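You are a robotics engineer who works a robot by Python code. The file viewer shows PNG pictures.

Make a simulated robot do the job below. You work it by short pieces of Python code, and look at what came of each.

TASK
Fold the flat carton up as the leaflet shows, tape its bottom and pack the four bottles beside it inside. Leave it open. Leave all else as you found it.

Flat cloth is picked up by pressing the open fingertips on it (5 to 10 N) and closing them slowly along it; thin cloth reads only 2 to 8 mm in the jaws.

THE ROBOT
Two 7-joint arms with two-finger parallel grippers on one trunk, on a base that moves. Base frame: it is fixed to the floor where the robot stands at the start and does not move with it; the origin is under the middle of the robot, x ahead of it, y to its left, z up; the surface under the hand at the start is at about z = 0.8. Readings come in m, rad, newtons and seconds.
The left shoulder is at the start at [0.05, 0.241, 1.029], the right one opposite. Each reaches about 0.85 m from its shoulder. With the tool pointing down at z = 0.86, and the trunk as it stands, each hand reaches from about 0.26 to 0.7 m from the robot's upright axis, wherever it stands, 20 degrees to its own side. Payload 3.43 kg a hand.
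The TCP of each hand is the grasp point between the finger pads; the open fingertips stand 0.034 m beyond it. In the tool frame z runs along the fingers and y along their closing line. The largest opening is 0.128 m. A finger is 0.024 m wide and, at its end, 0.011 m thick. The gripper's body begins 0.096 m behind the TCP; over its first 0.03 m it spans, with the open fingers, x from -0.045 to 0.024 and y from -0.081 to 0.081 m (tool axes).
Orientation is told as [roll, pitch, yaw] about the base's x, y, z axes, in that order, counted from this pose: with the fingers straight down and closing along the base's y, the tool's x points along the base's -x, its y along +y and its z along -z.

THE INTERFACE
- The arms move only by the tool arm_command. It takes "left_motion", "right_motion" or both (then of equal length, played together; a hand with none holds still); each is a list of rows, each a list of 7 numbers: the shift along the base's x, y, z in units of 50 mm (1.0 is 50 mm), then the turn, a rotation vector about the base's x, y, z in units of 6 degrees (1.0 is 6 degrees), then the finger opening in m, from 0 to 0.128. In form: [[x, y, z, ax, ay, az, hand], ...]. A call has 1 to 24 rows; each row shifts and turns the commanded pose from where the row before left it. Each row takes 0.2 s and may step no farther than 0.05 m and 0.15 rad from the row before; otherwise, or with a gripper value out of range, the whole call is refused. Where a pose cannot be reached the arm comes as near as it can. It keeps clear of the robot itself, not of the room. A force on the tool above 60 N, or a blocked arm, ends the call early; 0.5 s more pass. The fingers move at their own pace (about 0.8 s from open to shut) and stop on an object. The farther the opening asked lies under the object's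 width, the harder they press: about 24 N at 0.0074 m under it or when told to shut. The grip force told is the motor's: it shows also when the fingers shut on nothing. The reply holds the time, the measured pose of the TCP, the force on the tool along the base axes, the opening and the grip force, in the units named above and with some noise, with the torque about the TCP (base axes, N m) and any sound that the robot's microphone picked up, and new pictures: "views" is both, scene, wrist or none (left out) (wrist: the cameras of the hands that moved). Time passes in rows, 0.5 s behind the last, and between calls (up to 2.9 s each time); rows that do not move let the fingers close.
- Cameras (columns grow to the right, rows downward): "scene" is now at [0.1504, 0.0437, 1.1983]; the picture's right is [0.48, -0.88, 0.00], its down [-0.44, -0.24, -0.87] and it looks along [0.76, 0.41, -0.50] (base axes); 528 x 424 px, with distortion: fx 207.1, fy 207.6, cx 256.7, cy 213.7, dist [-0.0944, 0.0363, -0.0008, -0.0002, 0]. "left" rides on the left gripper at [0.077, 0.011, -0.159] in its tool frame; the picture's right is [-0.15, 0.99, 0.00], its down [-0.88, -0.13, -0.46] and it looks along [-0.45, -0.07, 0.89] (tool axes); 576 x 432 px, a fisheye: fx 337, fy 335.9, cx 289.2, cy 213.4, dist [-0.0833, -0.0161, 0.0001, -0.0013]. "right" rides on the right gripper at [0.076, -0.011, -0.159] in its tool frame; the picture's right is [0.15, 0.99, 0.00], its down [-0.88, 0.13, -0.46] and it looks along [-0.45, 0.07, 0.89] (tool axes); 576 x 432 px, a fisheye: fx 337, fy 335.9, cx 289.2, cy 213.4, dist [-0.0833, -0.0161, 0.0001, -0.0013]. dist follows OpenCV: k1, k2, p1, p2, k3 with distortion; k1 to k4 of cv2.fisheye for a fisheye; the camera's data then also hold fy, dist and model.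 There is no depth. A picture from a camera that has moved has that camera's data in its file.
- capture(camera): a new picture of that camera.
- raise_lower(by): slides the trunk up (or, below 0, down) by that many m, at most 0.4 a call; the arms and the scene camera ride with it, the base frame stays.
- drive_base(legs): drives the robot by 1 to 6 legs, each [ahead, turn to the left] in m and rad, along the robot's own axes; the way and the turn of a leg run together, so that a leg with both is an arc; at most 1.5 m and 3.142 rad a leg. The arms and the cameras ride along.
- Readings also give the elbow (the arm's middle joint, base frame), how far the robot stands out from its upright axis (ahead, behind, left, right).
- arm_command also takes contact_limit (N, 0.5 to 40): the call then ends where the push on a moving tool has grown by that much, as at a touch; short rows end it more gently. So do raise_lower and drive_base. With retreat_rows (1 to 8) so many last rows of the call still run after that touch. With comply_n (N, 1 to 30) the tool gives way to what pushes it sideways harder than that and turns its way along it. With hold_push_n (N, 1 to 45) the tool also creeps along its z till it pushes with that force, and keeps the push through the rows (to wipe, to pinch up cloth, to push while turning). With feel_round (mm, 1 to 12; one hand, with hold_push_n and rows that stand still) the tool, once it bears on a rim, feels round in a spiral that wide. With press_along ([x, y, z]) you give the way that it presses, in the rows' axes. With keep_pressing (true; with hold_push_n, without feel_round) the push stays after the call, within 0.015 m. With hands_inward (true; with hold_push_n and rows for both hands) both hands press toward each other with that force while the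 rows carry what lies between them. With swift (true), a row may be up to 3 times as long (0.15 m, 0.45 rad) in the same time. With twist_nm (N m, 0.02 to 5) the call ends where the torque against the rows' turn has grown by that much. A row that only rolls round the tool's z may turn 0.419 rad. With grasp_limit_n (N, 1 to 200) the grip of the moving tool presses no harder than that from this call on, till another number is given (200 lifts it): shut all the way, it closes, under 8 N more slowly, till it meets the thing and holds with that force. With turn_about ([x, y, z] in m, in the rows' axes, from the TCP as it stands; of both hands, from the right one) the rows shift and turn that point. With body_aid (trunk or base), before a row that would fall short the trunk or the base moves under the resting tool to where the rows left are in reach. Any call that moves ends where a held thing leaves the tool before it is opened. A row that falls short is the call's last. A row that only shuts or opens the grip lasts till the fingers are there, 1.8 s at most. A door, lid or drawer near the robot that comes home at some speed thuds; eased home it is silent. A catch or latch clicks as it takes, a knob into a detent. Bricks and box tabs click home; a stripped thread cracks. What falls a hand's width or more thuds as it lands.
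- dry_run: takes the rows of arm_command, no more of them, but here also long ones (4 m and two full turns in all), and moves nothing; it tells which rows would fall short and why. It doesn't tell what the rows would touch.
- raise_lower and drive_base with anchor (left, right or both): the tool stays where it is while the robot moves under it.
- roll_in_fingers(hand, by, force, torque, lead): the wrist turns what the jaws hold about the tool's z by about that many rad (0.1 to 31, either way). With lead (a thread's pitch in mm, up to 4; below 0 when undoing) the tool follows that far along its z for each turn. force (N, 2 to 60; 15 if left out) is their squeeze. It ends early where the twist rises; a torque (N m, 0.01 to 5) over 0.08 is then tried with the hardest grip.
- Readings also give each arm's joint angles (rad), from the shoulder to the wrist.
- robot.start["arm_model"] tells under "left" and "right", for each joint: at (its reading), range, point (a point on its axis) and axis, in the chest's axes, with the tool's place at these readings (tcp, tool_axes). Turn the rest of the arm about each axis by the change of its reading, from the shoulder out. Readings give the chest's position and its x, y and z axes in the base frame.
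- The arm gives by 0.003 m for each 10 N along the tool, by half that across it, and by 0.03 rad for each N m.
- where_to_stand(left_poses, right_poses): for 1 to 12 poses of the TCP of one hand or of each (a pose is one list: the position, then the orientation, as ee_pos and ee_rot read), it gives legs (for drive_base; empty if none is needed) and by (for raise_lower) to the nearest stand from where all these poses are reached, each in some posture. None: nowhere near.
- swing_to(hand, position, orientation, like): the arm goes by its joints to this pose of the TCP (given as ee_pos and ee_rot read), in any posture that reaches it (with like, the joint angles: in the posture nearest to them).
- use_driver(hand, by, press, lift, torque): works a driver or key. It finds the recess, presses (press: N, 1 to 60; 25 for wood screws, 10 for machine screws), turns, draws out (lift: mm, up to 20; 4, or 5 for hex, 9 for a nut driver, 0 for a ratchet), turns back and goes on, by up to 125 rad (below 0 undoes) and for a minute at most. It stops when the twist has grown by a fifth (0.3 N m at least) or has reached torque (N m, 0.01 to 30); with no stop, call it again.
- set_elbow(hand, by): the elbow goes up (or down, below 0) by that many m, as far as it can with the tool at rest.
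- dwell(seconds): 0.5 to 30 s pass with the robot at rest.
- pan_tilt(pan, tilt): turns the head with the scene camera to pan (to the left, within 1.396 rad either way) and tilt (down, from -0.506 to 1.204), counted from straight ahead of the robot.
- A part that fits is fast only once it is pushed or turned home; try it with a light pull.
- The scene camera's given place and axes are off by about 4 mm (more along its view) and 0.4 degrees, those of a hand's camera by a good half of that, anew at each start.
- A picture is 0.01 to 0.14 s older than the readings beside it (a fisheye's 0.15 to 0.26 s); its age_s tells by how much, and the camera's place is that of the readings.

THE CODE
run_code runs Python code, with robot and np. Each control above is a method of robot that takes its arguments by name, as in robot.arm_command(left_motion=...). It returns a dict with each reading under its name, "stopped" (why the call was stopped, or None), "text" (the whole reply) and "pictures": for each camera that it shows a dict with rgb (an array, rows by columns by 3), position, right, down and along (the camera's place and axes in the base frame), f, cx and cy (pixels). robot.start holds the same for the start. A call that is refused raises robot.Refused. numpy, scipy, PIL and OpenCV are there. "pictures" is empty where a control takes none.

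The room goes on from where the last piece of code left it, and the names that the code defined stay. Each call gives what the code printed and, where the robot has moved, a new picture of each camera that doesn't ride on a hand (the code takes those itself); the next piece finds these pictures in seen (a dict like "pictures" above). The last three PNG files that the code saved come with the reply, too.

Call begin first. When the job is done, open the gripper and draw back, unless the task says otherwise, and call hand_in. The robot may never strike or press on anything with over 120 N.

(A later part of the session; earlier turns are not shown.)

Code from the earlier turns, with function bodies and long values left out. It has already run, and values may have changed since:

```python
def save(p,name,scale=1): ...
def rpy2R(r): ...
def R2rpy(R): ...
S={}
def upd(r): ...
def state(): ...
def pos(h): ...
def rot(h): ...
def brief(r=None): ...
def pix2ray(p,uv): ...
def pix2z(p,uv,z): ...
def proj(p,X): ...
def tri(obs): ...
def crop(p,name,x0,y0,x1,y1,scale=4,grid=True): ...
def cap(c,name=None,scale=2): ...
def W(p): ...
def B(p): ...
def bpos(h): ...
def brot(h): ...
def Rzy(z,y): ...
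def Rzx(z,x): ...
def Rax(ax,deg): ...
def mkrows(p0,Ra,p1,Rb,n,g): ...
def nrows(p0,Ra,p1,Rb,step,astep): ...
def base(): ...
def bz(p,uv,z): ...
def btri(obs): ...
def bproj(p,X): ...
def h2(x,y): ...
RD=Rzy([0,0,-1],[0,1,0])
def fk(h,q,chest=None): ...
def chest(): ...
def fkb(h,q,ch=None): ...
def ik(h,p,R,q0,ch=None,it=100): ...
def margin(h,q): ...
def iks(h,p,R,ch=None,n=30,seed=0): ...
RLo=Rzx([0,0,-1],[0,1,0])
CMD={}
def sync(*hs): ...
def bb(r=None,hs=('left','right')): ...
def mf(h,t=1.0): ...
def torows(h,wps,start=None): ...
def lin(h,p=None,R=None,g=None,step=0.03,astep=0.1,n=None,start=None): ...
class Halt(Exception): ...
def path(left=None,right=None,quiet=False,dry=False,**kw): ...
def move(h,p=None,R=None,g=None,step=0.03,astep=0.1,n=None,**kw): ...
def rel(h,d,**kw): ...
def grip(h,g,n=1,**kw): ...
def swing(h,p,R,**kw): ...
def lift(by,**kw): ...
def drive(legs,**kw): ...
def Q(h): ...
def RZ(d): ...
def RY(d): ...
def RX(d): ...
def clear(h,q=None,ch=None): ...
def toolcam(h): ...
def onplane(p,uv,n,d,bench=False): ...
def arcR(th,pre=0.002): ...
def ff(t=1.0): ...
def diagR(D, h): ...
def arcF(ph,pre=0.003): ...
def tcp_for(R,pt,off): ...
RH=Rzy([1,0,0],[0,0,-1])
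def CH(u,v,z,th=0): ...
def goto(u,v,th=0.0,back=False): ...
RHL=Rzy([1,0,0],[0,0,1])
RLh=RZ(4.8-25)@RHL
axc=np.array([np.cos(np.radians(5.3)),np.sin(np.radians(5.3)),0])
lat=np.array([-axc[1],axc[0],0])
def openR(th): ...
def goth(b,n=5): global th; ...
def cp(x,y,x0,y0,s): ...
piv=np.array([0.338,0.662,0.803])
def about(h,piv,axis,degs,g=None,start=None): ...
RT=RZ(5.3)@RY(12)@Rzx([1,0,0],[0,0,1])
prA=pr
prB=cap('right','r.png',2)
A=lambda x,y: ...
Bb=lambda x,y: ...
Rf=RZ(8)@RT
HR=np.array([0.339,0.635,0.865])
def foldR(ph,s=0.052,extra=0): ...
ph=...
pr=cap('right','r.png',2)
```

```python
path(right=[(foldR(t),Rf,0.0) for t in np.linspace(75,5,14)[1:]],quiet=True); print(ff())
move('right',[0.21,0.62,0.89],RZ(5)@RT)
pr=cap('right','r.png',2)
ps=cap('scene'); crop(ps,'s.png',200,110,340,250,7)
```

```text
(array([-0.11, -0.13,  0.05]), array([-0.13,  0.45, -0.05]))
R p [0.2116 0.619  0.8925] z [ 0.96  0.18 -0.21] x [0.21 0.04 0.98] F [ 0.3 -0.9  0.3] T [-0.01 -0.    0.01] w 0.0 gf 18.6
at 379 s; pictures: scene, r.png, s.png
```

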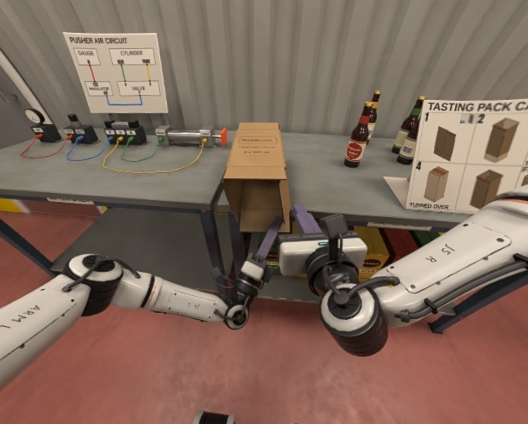

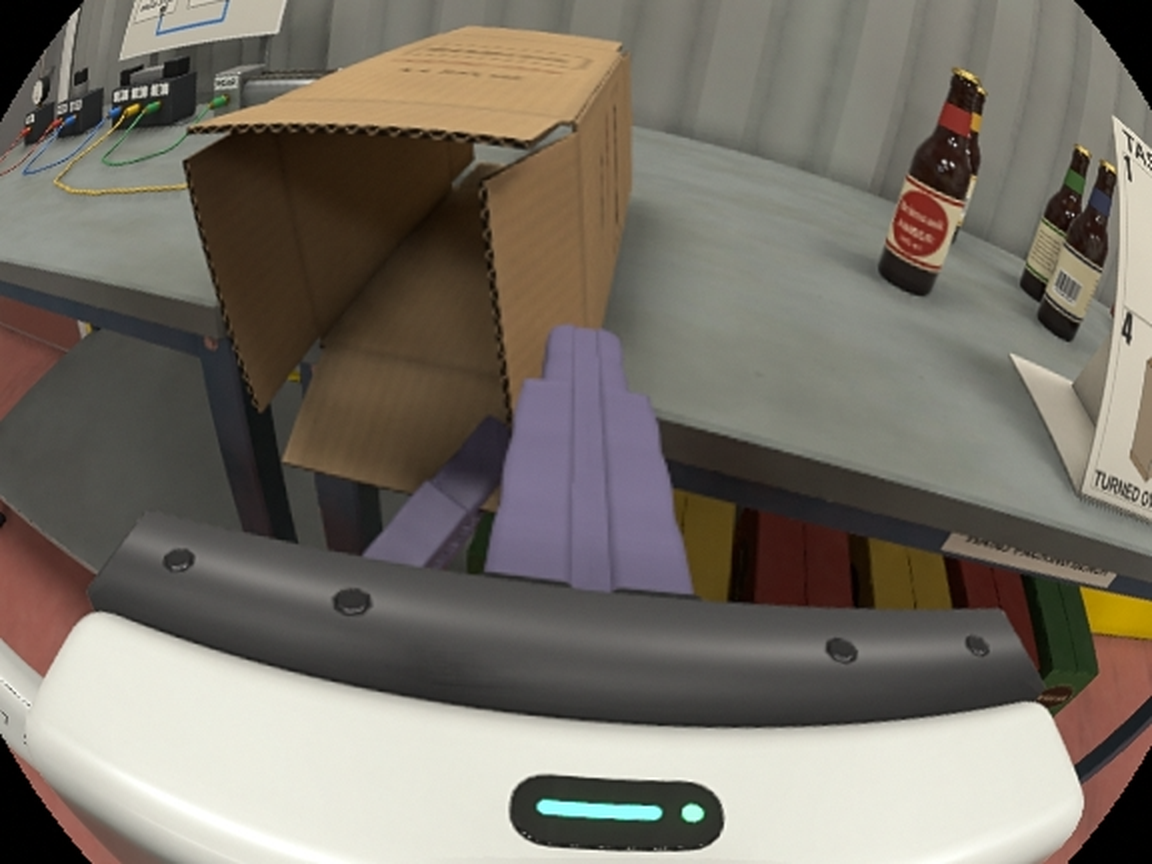

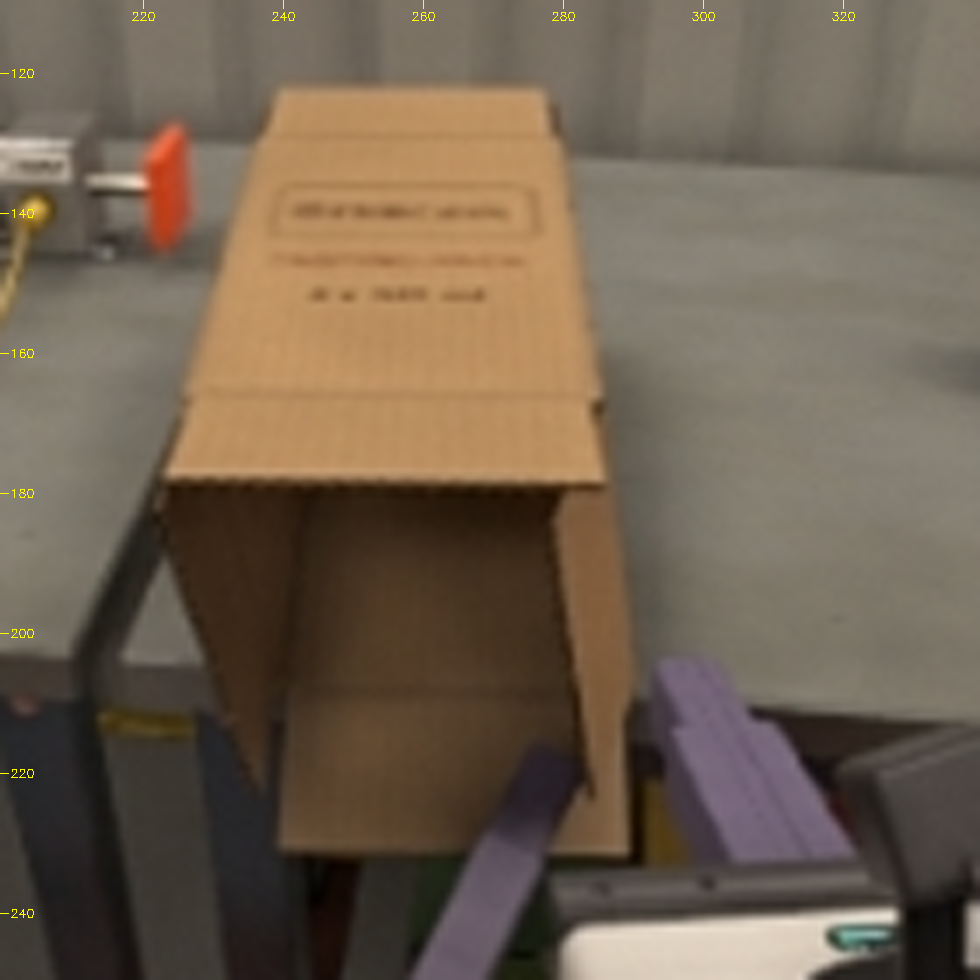

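```python
move('right',[0.2,0.57,0.88],RZ(14)@RT)
sync('left')
w=about('left',piv,lat,np.linspace(0,10,5)[1:]); path(left=w,quiet=True)
grip('left',0.022,n=2,quiet=True)
zL=CMD['left'][1][:,2]
rel('left',-zL*0.075,step=0.012)
w=lin('left',[0.19,0.82,0.86],RLh); w+=lin('left',[0.24,0.85,1.02],RZ(-10)@RY(-55)@RLo,start=w[-1][:2])
RLt=RZ(5.3)@RY(-33)@RD
w+=lin('left',[0.36,0.73,1.02],RLt,g=0.09,start=w[-1][:2])
r=path(left=w,dry=True)
if 'every row' in r['text']:
    path(left=w); print(Q('left')); pl=cap('left','l.png',2)
```

```text
R p [0.201  0.5689 0.883 ] z [ 0.92  0.32 -0.21] x [0.19 0.07 0.98] F [-0.   0.1  0.3] T [-0.04 -0.03  0.01] w 0.0 gf 18.9
L p [0.2142 0.6982 0.7632] z [ 0.9  -0.34  0.27] x [0.32 0.94 0.13] F [-0.5  1.   0.1] T [ 0.    0.02 -0.01] w 0.0217 gf 0.1
left hand would fall short: row 4, 5, 6 (row 4: joint 4 at its end (1 is at the shoulder); short by 0.011 m and 0.035 rad; another posture of the arm reaches the last pose; with body_aid the robot looks for a place from which the rows are in reach)
at 384 s; pictures: scene
```

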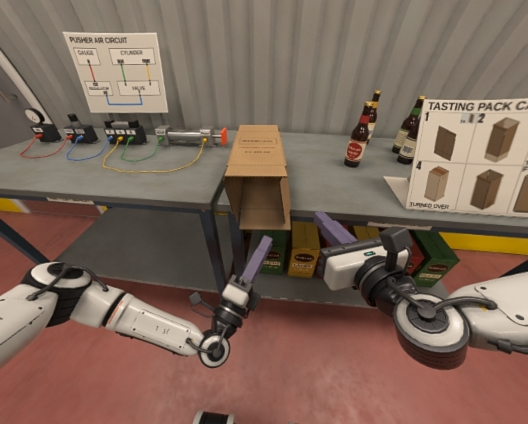

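```python
w=lin('left',[0.22,0.80,0.77],RZ(-10)@RHL); w+=lin('left',[0.28,0.88,0.85],RZ(0)@RY(20)@RHL,start=w[-1][:2])
w+=lin('left',[0.33,0.87,1.0],RY(-35)@RLo,start=w[-1][:2])
w+=lin('left',[0.37,0.73,1.02],RLt,g=0.09,start=w[-1][:2])
r=path(left=w,dry=True)
if 'every row' in r['text']:
    path(left=w); print(Q('left')); pl=cap('left','l.png',2)
```

```text
every row is in reach
L p [0.3703 0.7309 1.0195] z [ 0.53  0.05 -0.84] x [-0.84 -0.08 -0.54] F [-0.4 -0.7  0.4] T [-0.01  0.02  0.  ] w 0.0897 gf 0.1
[ 1.939  0.155 -1.499  1.068  1.354 -1.543  0.965]
at 392 s; pictures: scene, l.png
```

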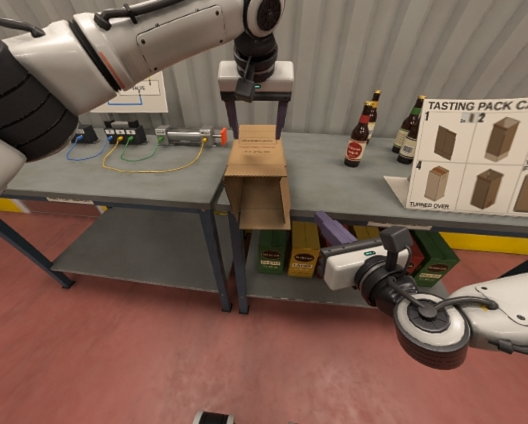

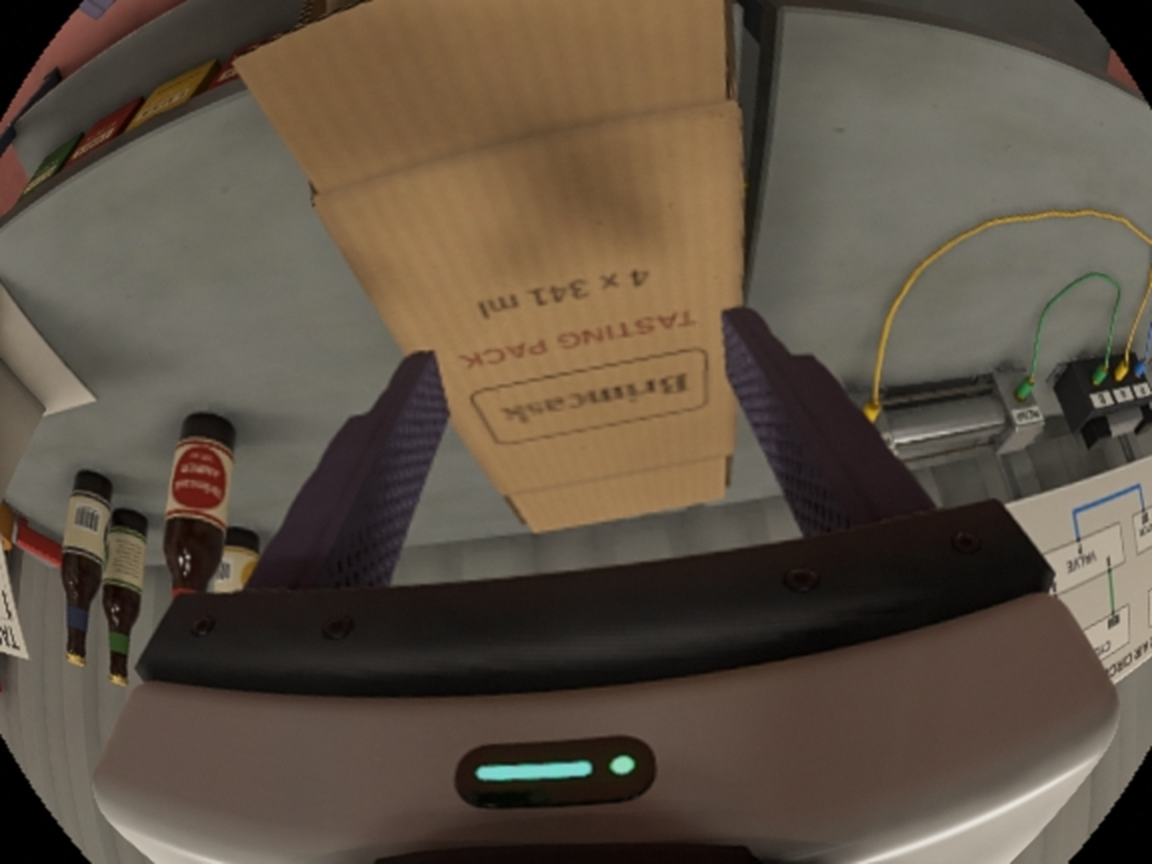

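```python
tl=bz(pl,h2(738,101),0.934)[0]; tr=bz(pl,h2(316,205),0.934)[0]; tl2=bz(pl,h2(733,455),0.934)[0]; tr2=bz(pl,h2(508,497),0.934)[0]
print(tl,tr,tl2,tr2)
a=((tl2+tr2)-(tl+tr)); a/=np.linalg.norm(a); print(np.degrees(np.arctan2(a[1],a[0])))
c=(tl+tr)/2+a*0.07
P=c-RLt@[0,0,0.034]+[0,0,0.025]; print(P)
move('left',P,RLt,g=0.1)
r=rel('left',[0,0,-0.03],step=0.002,contact_limit=2)
r=grip('left',0.1,n=6,hold_push_n=8,press_along=[0,0,-1])
zt=bpos('left')[2]
r=rel('left',-lat*0.036,step=0.003,hold_push_n=10,press_along=[0,0,-1],keep_pressing=True)
print(ff())
move('right',[0.2,0.66,0.875],RZ(3)@RT)
pr=cap('right','r.png',2)
ps=cap('scene'); crop(ps,'s.png',200,110,340,250,7)
```

```text
[0.3269 0.7906 0.934 ] [0.3538 0.6483 0.934 ] [0.5681 0.8247 0.934 ] [0.5976 0.6872 0.934 ]
8.558454376136043
[0.3911 0.7282 0.9875]
L p [0.3896 0.7298 0.9861] z [ 0.54  0.06 -0.84] x [-0.84 -0.08 -0.54] F [-0.7  0.3  0. ] T [ 0.01 -0.03  0.02] w 0.1 gf 0.1
L p [0.3916 0.7294 0.9738] z [ 0.54  0.05 -0.84] x [-0.84 -0.08 -0.54] F [0.1 0.3 0.2] T [-0.06 -0.01  0.02] w 0.1 gf 0.2
STOPPED stopped in row 9 (left hand): the force on the tool changed by as much as was asked; the commanded pose now lies on the row's line, as far along as the tool got
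L p [0.3892 0.7303 0.9744] z [ 0.55  0.05 -0.83] x [-0.83 -0.08 -0.55] F [0.5 1.  8.4] T [-0.02 -0.09  0.03] w 0.1 gf 0.4
L p [0.3922 0.6947 0.9753] z [ 0.55  0.05 -0.83] x [-0.83 -0.08 -0.55] F [ 1.5  0.3 10.8] T [-0.   -0.11  0.06] w 0.1 gf 0.7
  > left_still pressing with: 10
(array([ 0.7 ,  0.11, 10.09]), array([-0.04, -0.08, -0.16]))
R p [0.2012 0.6581 0.8801] z [ 0.97  0.14 -0.21] x [0.2  0.03 0.98] F [ 0.2  0.1 -0.5] T [0.01 0.   0.  ] w 0.0 gf 19.4
  > left_still pressing with: 10
at 401 s; pictures: scene, r.png, s.png
```

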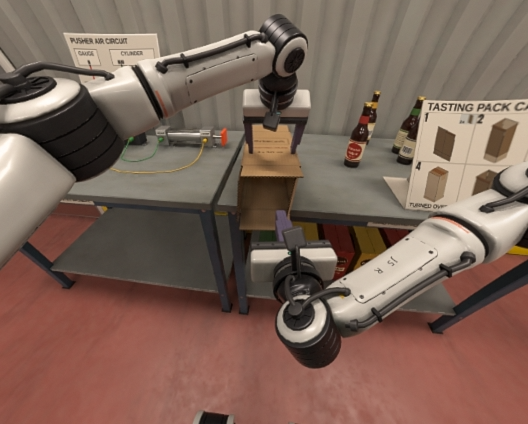

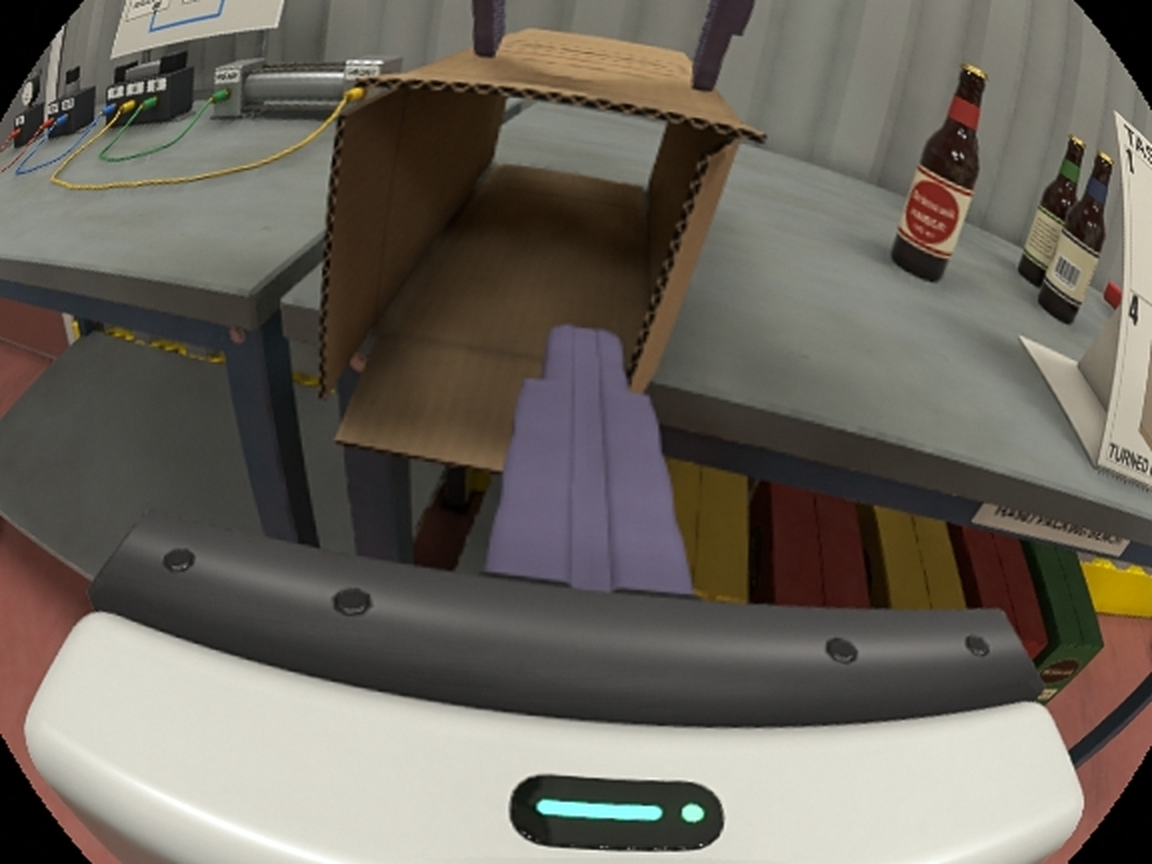

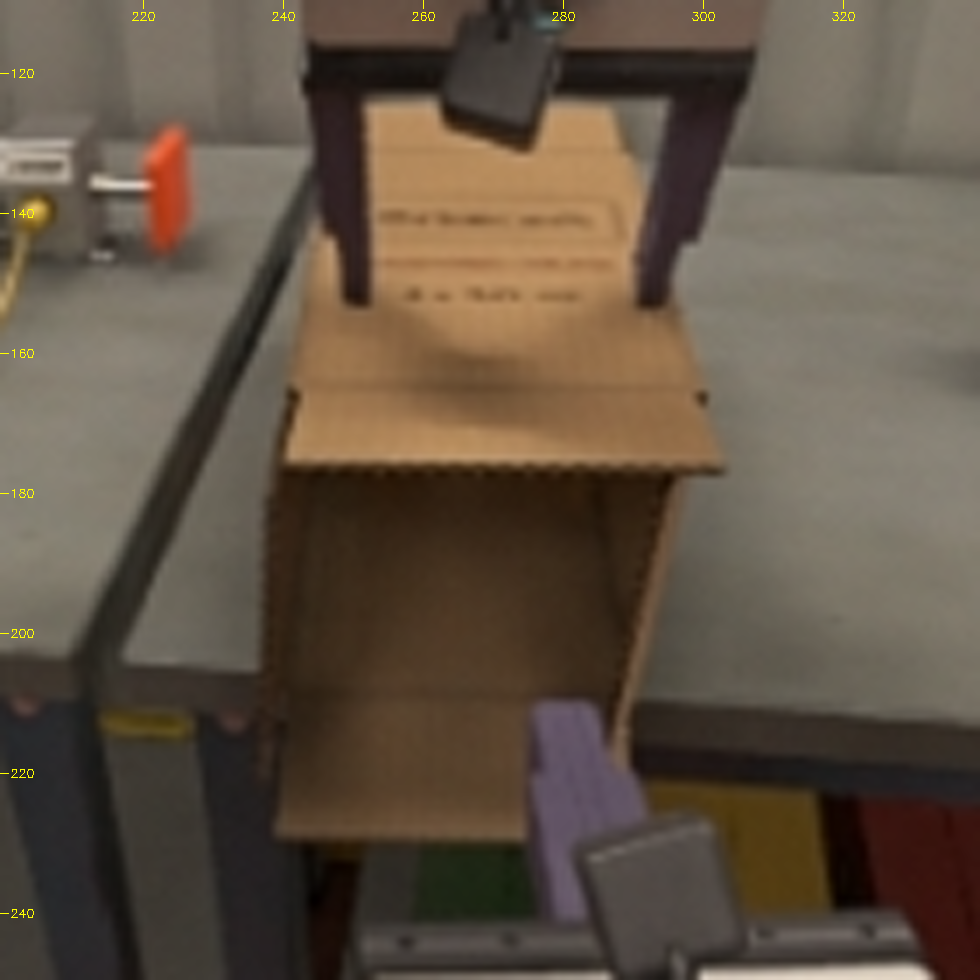

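```python
for nm,uv,z in(('TL',(290,388),0.938),('TR',(706,392),0.938),('BL',(283,690),0.803)):
    print(nm,bz(ps,cp(*uv,200,110,7),z))
axc=np.array([np.cos(np.radians(8)),np.sin(np.radians(8)),0]); lat=np.array([-axc[1],axc[0],0])
t=onplane(pr,h2(342,115),axc,axc@[0.265,0.77,0],True); b=onplane(pr,h2(322,398),axc,axc@[0.265,0.77,0],True); print(t,b,np.degrees(np.arctan2((t-b)@lat,(t-b)[2])))
t=onplane(pr,h2(398,92),axc,axc@[0.327,0.775,0],True); b=onplane(pr,h2(371,335),axc,axc@[0.327,0.775,0],True); print(t,b,np.degrees(np.arctan2((t-b)@lat,(t-b)[2])))
t=onplane(pr,h2(738,145),axc,axc@[0.327,0.775,0],True); b=onplane(pr,h2(650,382),axc,axc@[0.327,0.775,0],True); print(t,b,np.degrees(np.arctan2((t-b)@lat,(t-b)[2])))
print(bz(pr,h2(371,335),0.803),bz(pr,h2(497,163),0.803),bz(pr,h2(645,187),0.803),bz(pr,h2(337,440),0.795))
```

```text
TL [[0.3395 0.7689 0.938 ]]
TR [[0.3557 0.623  0.938 ]]
BL [[0.3375 0.778  0.803 ]]
[0.266  0.7626 0.9327] [0.2644 0.7742 0.8053] -5.271791102616583
[0.3279 0.7686 0.9297] [0.3266 0.7781 0.8006] -4.26406889859574
[0.3486 0.6211 0.9263] [0.3468 0.6339 0.795 ] -5.651727265835953
[[0.3231 0.7765 0.803 ]] [[0.6407 0.8017 0.803 ]] [[0.6501 0.6646 0.803 ]] [[0.2518 0.7612 0.795 ]]
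at 401 s; pictures: none, as the robot has not moved
```

```python
axc=np.array([np.cos(np.radians(5.8)),np.sin(np.radians(5.8)),0]); lat=np.array([-axc[1],axc[0],0])
r=rel('left',lat*0.0105,step=0.002,hold_push_n=14,press_along=[0,0,-1],keep_pressing=True)
HR=np.array([0.347,0.634,0.868])
move('right',foldR(0)-lat*0.012-axc*0.045,Rf,quiet=True)
move('right',foldR(0)-lat*0.005,Rf,step=0.015,quiet=True)
ph=0
for b in(30,50,70,80,90):
    path(right=[(foldR(t),Rf,0.0) for t in np.linspace(ph,b,6)[1:]],quiet=True); ph=b
    f=ff(0.6); print(b,f)
    if np.abs(f[1]).max()>8: break
pr=cap('right','r.png',2)
```

```text
L p [0.3907 0.7037 0.9759] z [ 0.55  0.05 -0.83] x [-0.83 -0.08 -0.56] F [ 0.2  0.6 15.3] T [ 0.   -0.2   0.05] w 0.1 gf 0.1
  > left_still pressing with: 14
30 (array([ 0.08,  1.17, 14.55]), array([-0.56, -2.31, -1.79]))
50 (array([-0.16,  2.8 , 14.6 ]), array([-0.34, -5.27, -1.35]))
70 (array([ 0.51,  3.13, 14.12]), array([-2.25, -4.31,  0.08]))
80 (array([ 0.73,  3.22, 13.99]), array([-3.13, -3.57,  0.12]))
90 (array([ 1.47,  2.58, 14.14]), array([-4.59, -4.74, -0.15]))
at 415 s; pictures: scene, r.png
```

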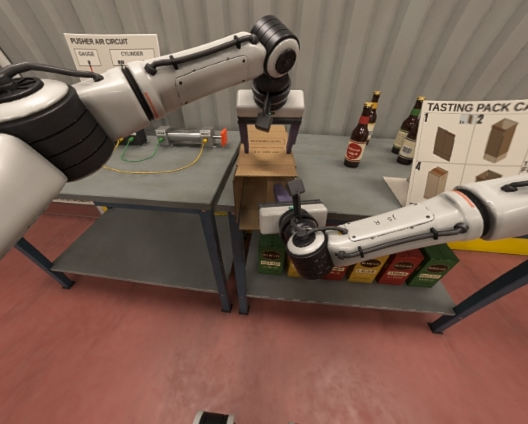

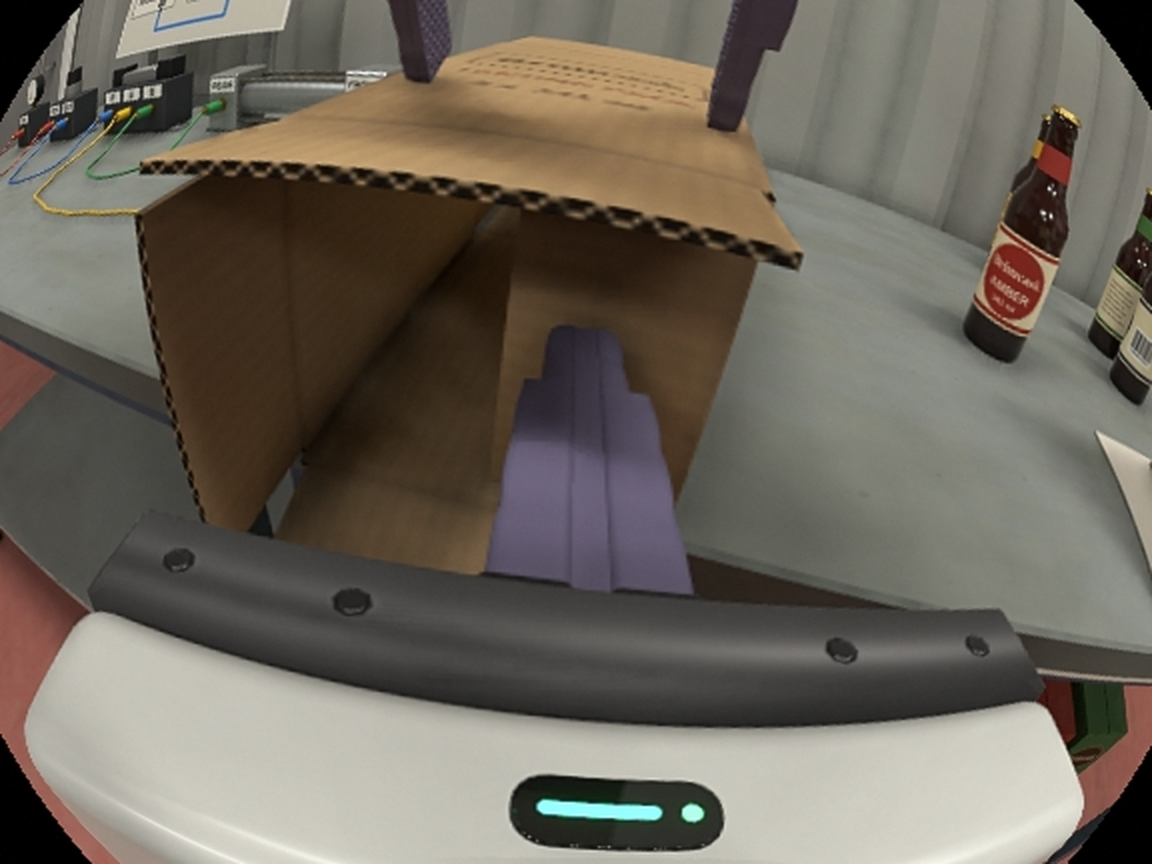

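```python
rel('right',-lat*0.003,quiet=True)
for k in range(4): print(ff(5))
p90=CMD['right'][0].copy()
for d in(0.005,0.01,0.015,0.02,0.03):
    move('right',p90-axc*d-lat*d*0.15,step=0.003,quiet=True); print(d,ff(0.8)[1])
move('right',[0.23,0.67,0.875],RZ(3)@RT)
pr=cap('right','r.png',2)
```

```text
(array([ 2.99,  0.25, 14.16]), array([-3.43,  0.36, -0.21]))
(array([ 3.18, -0.11, 14.08]), array([-2.94,  0.28, -0.36]))
(array([ 3.24, -0.16, 14.19]), array([-2.98,  0.21, -0.39]))
(array([ 3.15, -0.1 , 14.14]), array([-3.05, -0.05, -0.31]))
0.005 [-1.66  1.33  0.84]
0.01 [-1.1  -0.17  0.25]
0.015 [-0.53  0.09 -0.14]
0.02 [0.16 0.14 0.12]
0.03 [-0.01  0.21 -0.11]
R p [0.2311 0.6704 0.8816] z [ 0.97  0.14 -0.2 ] x [0.2  0.03 0.98] F [ 0.6 -0.3  0.2] T [-0.    0.03  0.01] w 0.0 gf 18.5
  > left_still pressing with: 14
at 445 s; pictures: scene, r.png
```

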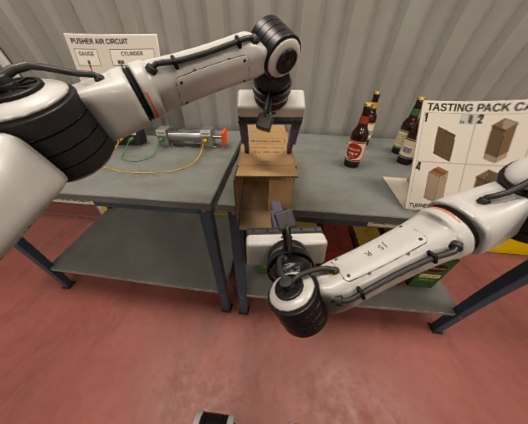

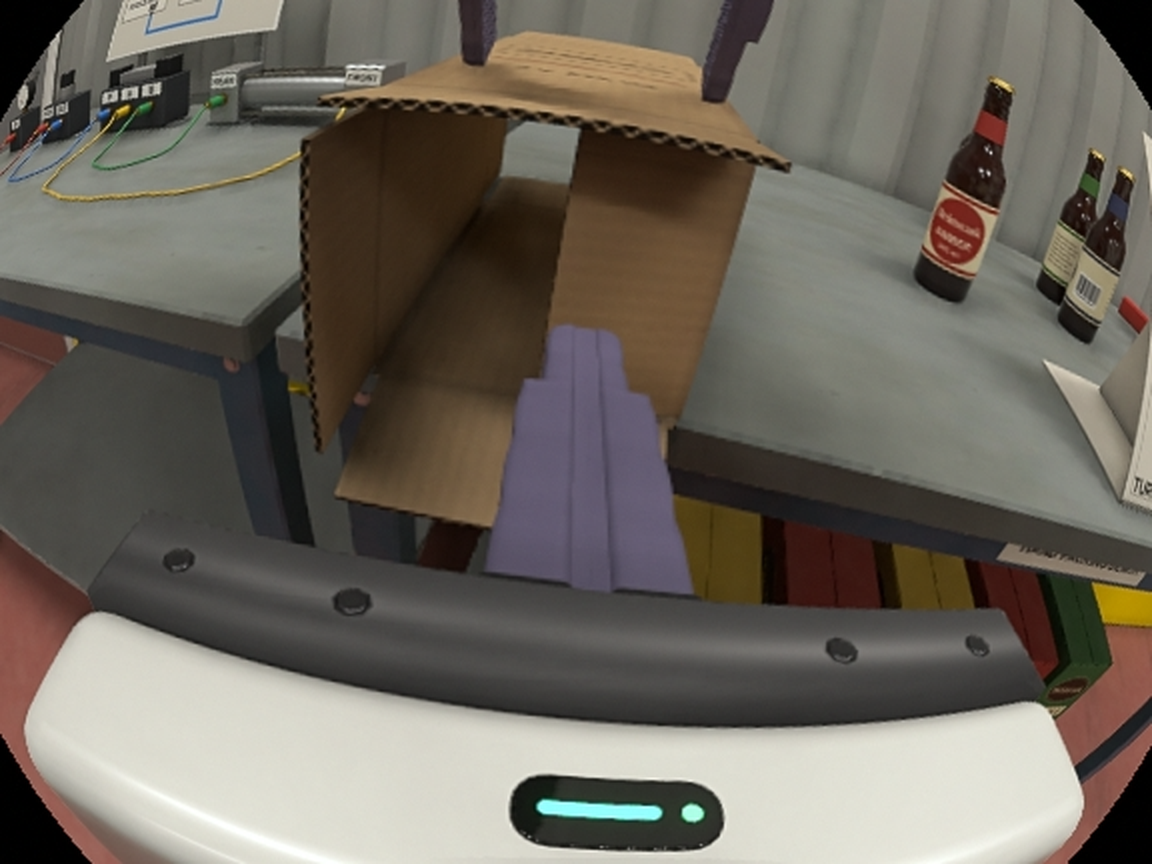

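```python
move('right',p90-axc*0.03,Rf,quiet=True)
move('right',p90+lat*0.002,Rf,step=0.005,quiet=True)
for d in(0.008,0.016,0.02):
    move('right',p90+axc*d+lat*(0.002-d*0.1),step=0.002,quiet=True); f=ff(0.6); print(d,f)
    if np.abs(f[1]).max()>9: break
move('right',p90-axc*0.02,step=0.005,quiet=True)
move('right',[0.215,0.70,0.875],RT)
pr=cap('right','r.png',2)
Rg=RZ(-3)@RT
HL=np.array([0.333,0.777,0.868])
def foldL(ph,s=0.052,extra=0):
    t=np.radians(ph); d=-axc*np.cos(t)-lat*np.sin(t); n=lat*np.cos(t)-axc*np.sin(t)
    c=HL+s*d+0.003*n+axc*extra
    side=-np.sign(Rg[1,1])
    return tcp_for(Rg,c,[0,side*0.009,0.033])
w=lin('right',foldL(0)+lat*0.012-axc*0.045,Rg); w+=lin('right',foldL(0)+lat*0.008,Rg,start=w[-1][:2]); w+=[(foldL(t),Rg,0.0) for t in np.linspace(0,90,8)]
path(right=w,dry=True)
```

```text
0.008 (array([ 1.81,  0.1 , 13.78]), array([-4.37, -0.51,  1.66]))
0.016 (array([ 2.17,  0.96, 13.9 ]), array([-5.4 , -1.45,  1.32]))
0.02 (array([ 2.18,  0.75, 13.97]), array([-5.28, -1.04,  0.06]))
R p [0.2164 0.6971 0.8804] z [ 0.97  0.09 -0.21] x [0.21 0.02 0.98] F [ 0.1 -0.6  0.1] T [ 0.   -0.01  0.03] w 0.0 gf 19.4
  > left_still pressing with: 14
every row is in reach
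at 456 s; pictures: scene, r.png
```

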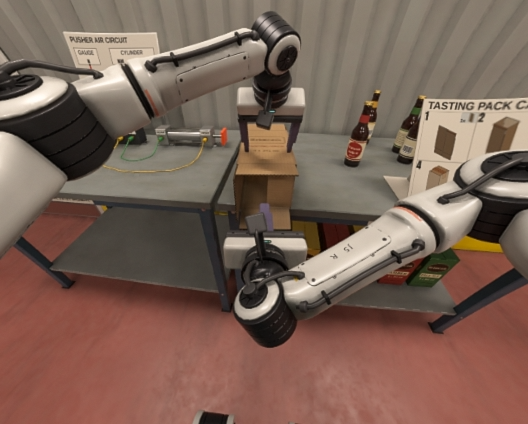

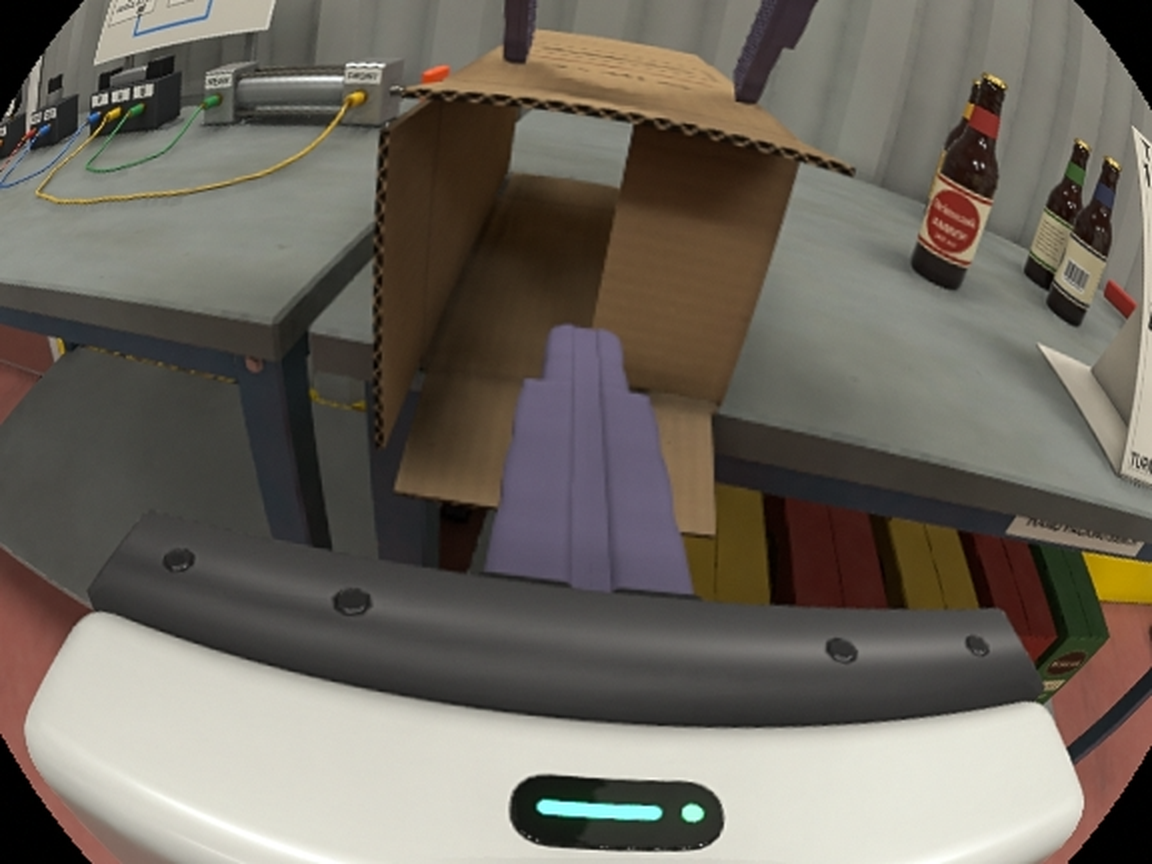

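```python
move('right',foldL(0)+lat*0.012-axc*0.045,Rg,quiet=True)
move('right',foldL(0)+lat*0.01,Rg,step=0.015,quiet=True)
ph=-8
for b in(25,50,70,90):
    path(right=[(foldL(t,s=0.052-0.004*max(0,t)/90),Rg,0.0) for t in np.linspace(ph,b,7)[1:]],quiet=True); ph=b
    f=ff(0.6); print(b,f)
    if np.abs(f[1]).max()>8: raise Halt('force')
q90=CMD['right'][0].copy()
pr=cap('right','r2.png',2)
for d in(0.008,0.016):
    move('right',q90+axc*d+lat*(d*0.1),step=0.002,quiet=True); f=ff(0.6); print(d,f)
    if np.abs(f[1]).max()>9: break
move('right',q90-axc*0.02,step=0.005,quiet=True)
move('right',[0.215,0.70,0.875],RT)
pr=cap('right','r.png',2)
```

```text
25 (array([ 1.89, -1.91, 14.46]), array([-1.45,  4.58, -1.77]))
50 (array([ 2.13, -1.77, 14.27]), array([-3.29,  2.65,  0.27]))
70 (array([ 2.29, -1.55, 14.22]), array([-2.54,  3.34, -0.03]))
90 (array([ 2.58, -0.98, 13.99]), array([-5.86,  1.38, -1.69]))
0.008 (array([ 3.66, -0.71, 13.72]), array([-6.77,  1.44,  0.03]))
0.016 (array([ 4.74, -0.67, 13.45]), array([-7.75,  1.31,  0.49]))
R p [0.2166 0.7008 0.8805] z [ 0.97  0.1  -0.2 ] x [0.2  0.02 0.98] F [-0.1 -0.6  0.3] T [-0.02 -0.03 -0.05] w 0.0 gf 18.7
  > left_still pressing with: 14
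at 473 s; pictures: scene, r2.png, r.png
```

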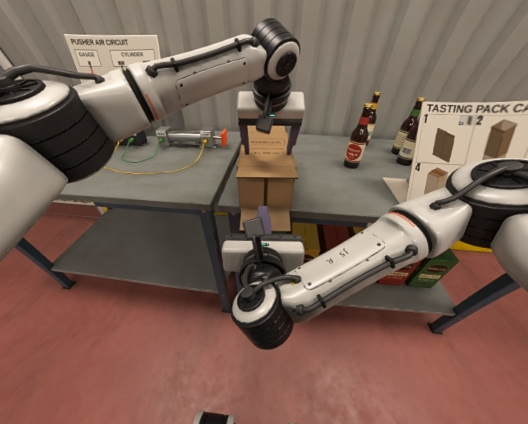

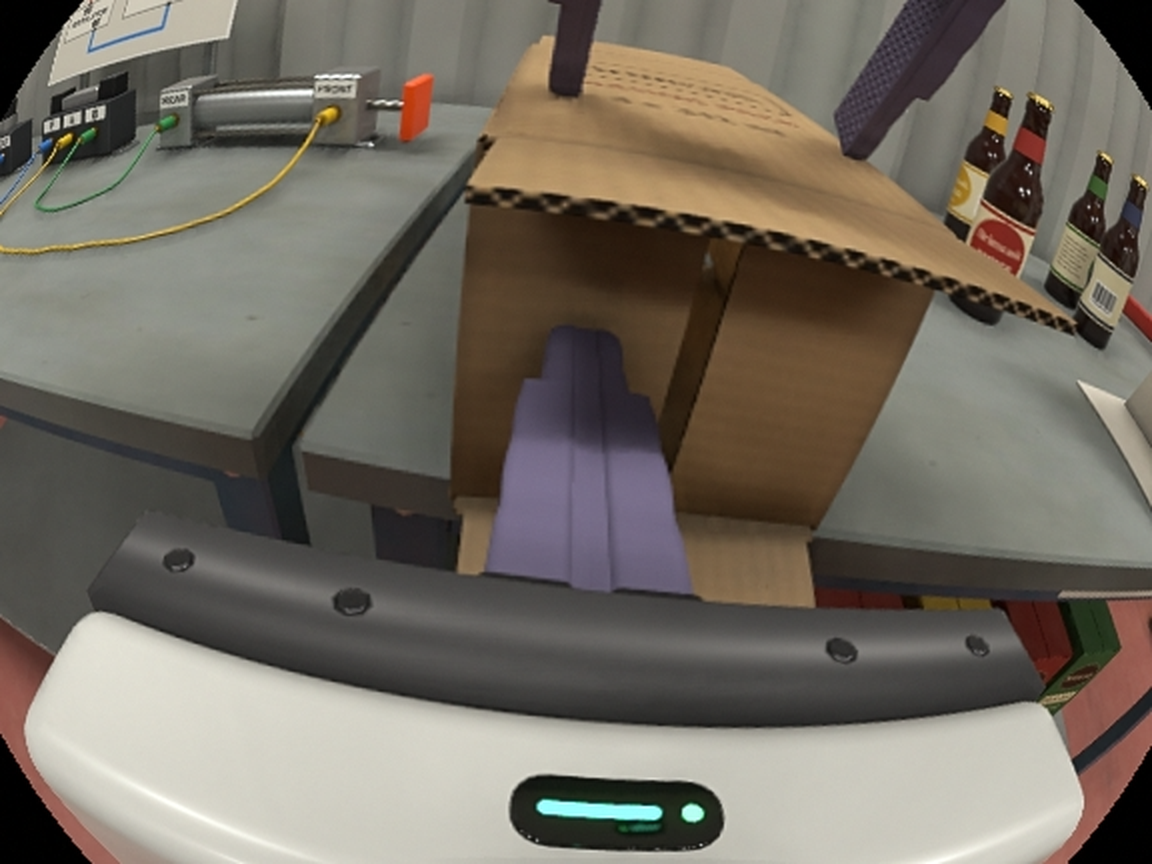

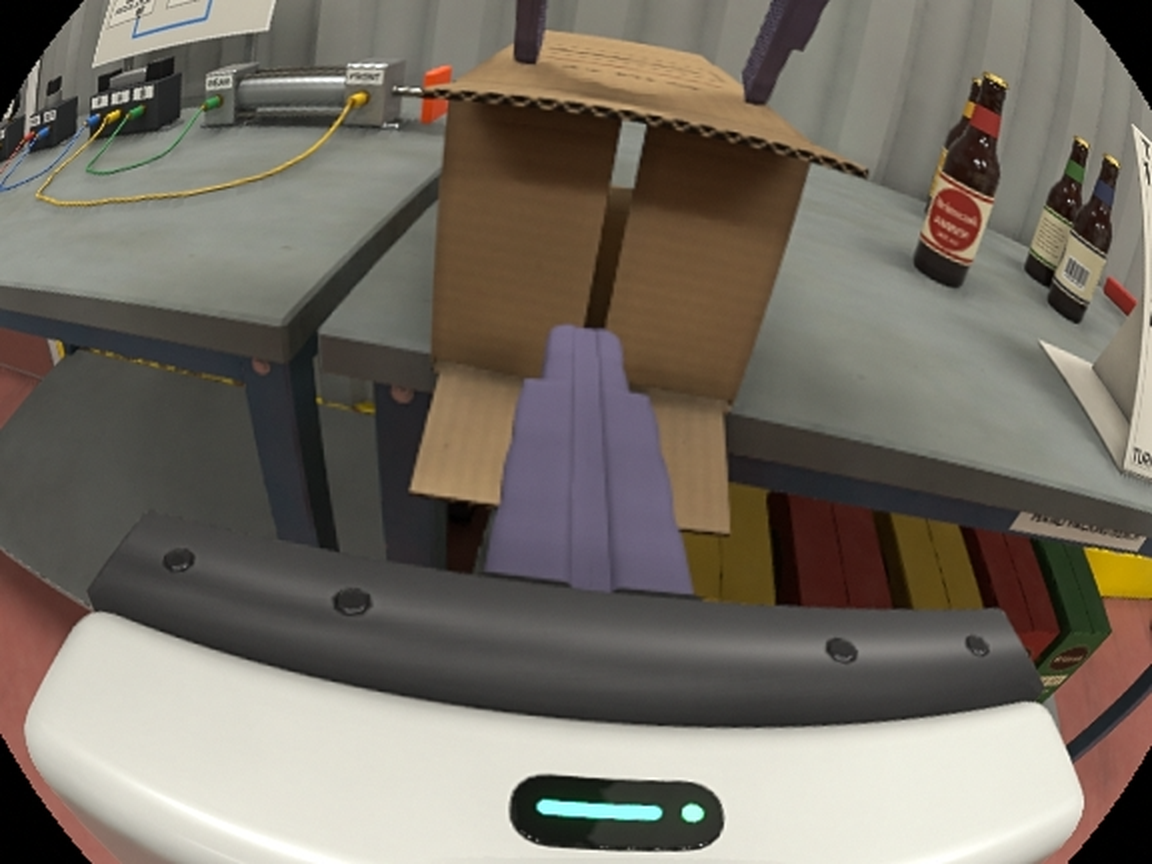

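```python
sync('left')
rel('left',[0,0,0.04],step=0.01)
move('left',[0.26,0.93,1.03],RY(-25)@RLo,g=0.06)
pr=cap('right'); crop(pr,'a.png',180,0,460,280,3)
lift(0.19); bb()
RHc=RZ(5.8)@RY(0)@RH
w=lin('right',[0.2,0.69,0.94],RHc,g=0.04)
r=path(right=w,dry=True)
if 'every row' in r['text']:
    path(right=w); print(Q('right')); pr=cap('right','r.png',2)
```

```text
L p [0.3911 0.7052 1.0076] z [ 0.54  0.05 -0.84] x [-0.83 -0.08 -0.55] F [0.2 0.2 0.5] T [0.03 0.   0.01] w 0.1 gf 0.1
L p [0.2583 0.9304 1.02  ] z [ 0.43  0.02 -0.9 ] x [-0.    1.    0.02] F [ 0.6 -0.1 -0.7] T [-0.02  0.02 -0.02] w 0.06 gf 0.1
chest [-0.2733  0.66    1.21  ] None
L p [0.2595 0.9315 1.2095] z [ 0.43  0.02 -0.9 ] x [-0.01  1.    0.02] F [ 0.5 -0.  -0.8] T [ 0.01 -0.02  0.01] w 0.06 gf 0.1
R p [0.2169 0.7003 1.069 ] z [ 0.97  0.09 -0.21] x [0.21 0.02 0.98] F [-0.1 -0.1  0.6] T [-0.01  0.02  0.01] w 0.0 gf 18.8
every row is in reach
R p [0.2003 0.6902 0.9394] z [ 1.   0.1 -0. ] x [ 0.1 -1.  -0. ] F [-0.4  0.4  0.9] T [ 0.01  0.05 -0.02] w 0.0401 gf 0.1
[ 0.984  0.176 -1.965  1.801 -0.648 -1.766  0.284]
at 486 s; pictures: scene, a.png, r.png
```

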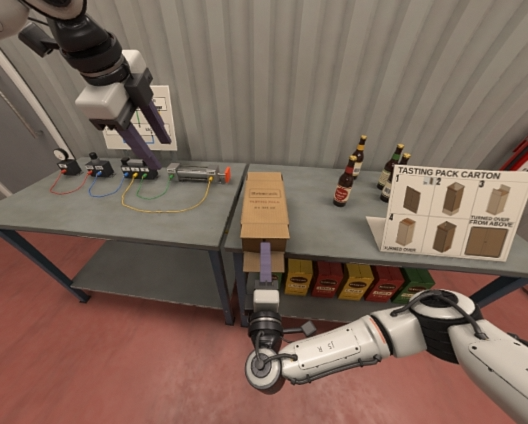

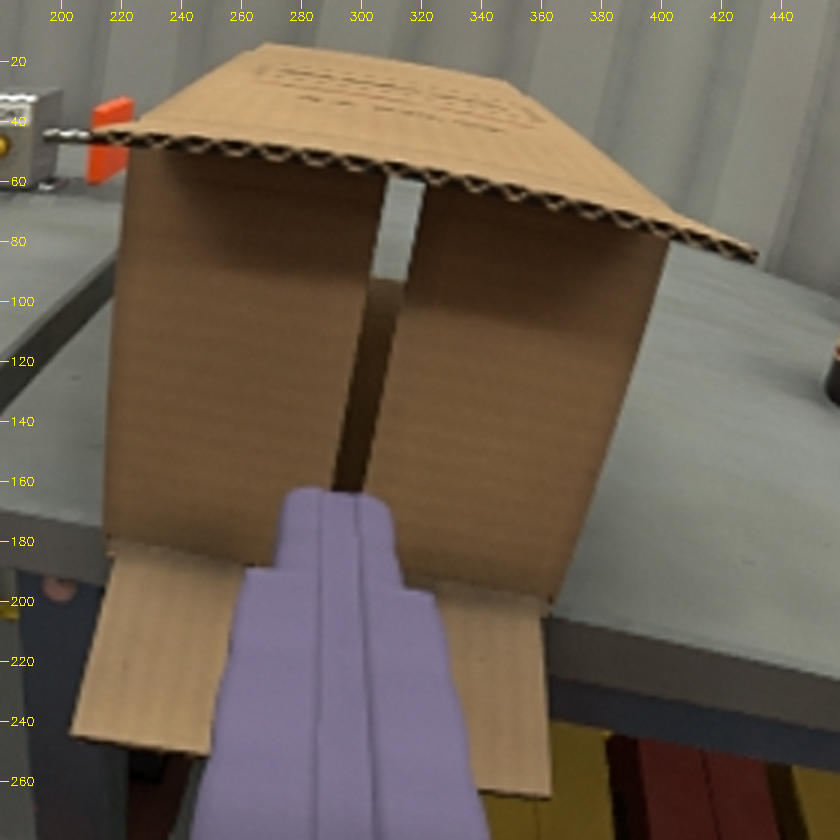

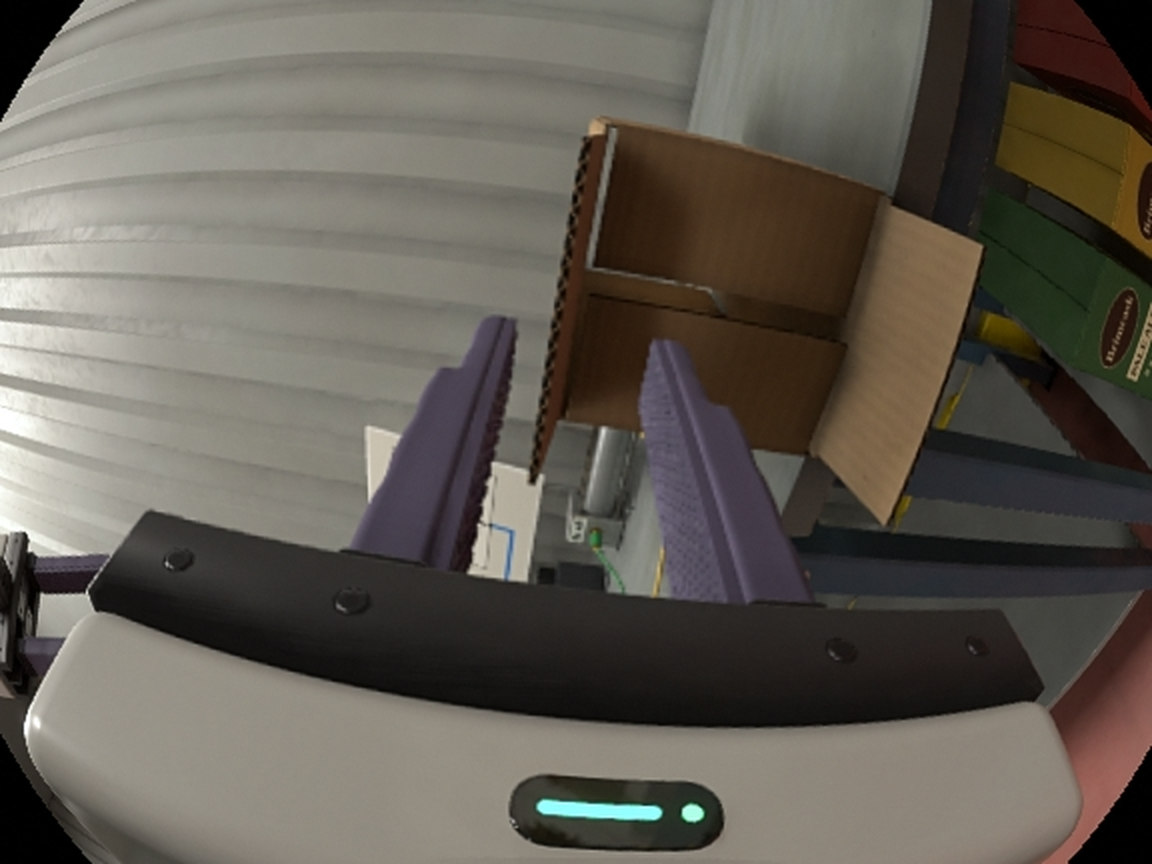

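```python
d0=axc@[0.342,0.70,0]
for nm,uv,dd in(('crR',(603,119),0),('crL',(558,420),0),('tipR',(586,137),-0.066),('tipL',(532,483),-0.066),('botR',(890,197),0),('botL',(818,455),0)):
    print(nm,onplane(pr,h2(*uv),axc,d0+dd,True))
print(bz(pr,h2(890,197),0.802),bz(pr,h2(818,455),0.802))
Rk=RZ(5.8)@RY(4)@RH
move('right',[0.295,0.695,0.9405],Rk,step=0.012)
grip('right',0.0,n=3); print(ff())
pr=cap('right','r.png',2)
```

```text
crR [0.3492 0.6289 0.9381]
crL [0.334  0.7787 0.9374]
tipR [0.2828 0.6299 0.9456]
tipL [0.2686 0.7697 0.947 ]
botR [0.3487 0.634  0.7936]
botL [0.3339 0.7794 0.7948]
[[0.3325 0.6321 0.802 ]] [[0.3206 0.771  0.802 ]]
R p [0.2932 0.6954 0.9387] z [ 0.99  0.1  -0.07] x [ 0.1  -0.99  0.  ] F [-0.1  0.1  0.4] T [ 0.03 -0.01  0.02] w 0.0401 gf 0.0
R p [0.2951 0.6951 0.9418] z [ 0.99  0.1  -0.06] x [ 0.1  -0.99  0.  ] F [-0.2 -0.2  3.6] T [ 0.03 -0.16 -0.02] w 0.0027 gf 23.7
(array([-0.05, -0.06,  0.15]), array([ 0.02, -0.27,  4.73]))
at 491 s; pictures: scene, r.png
```

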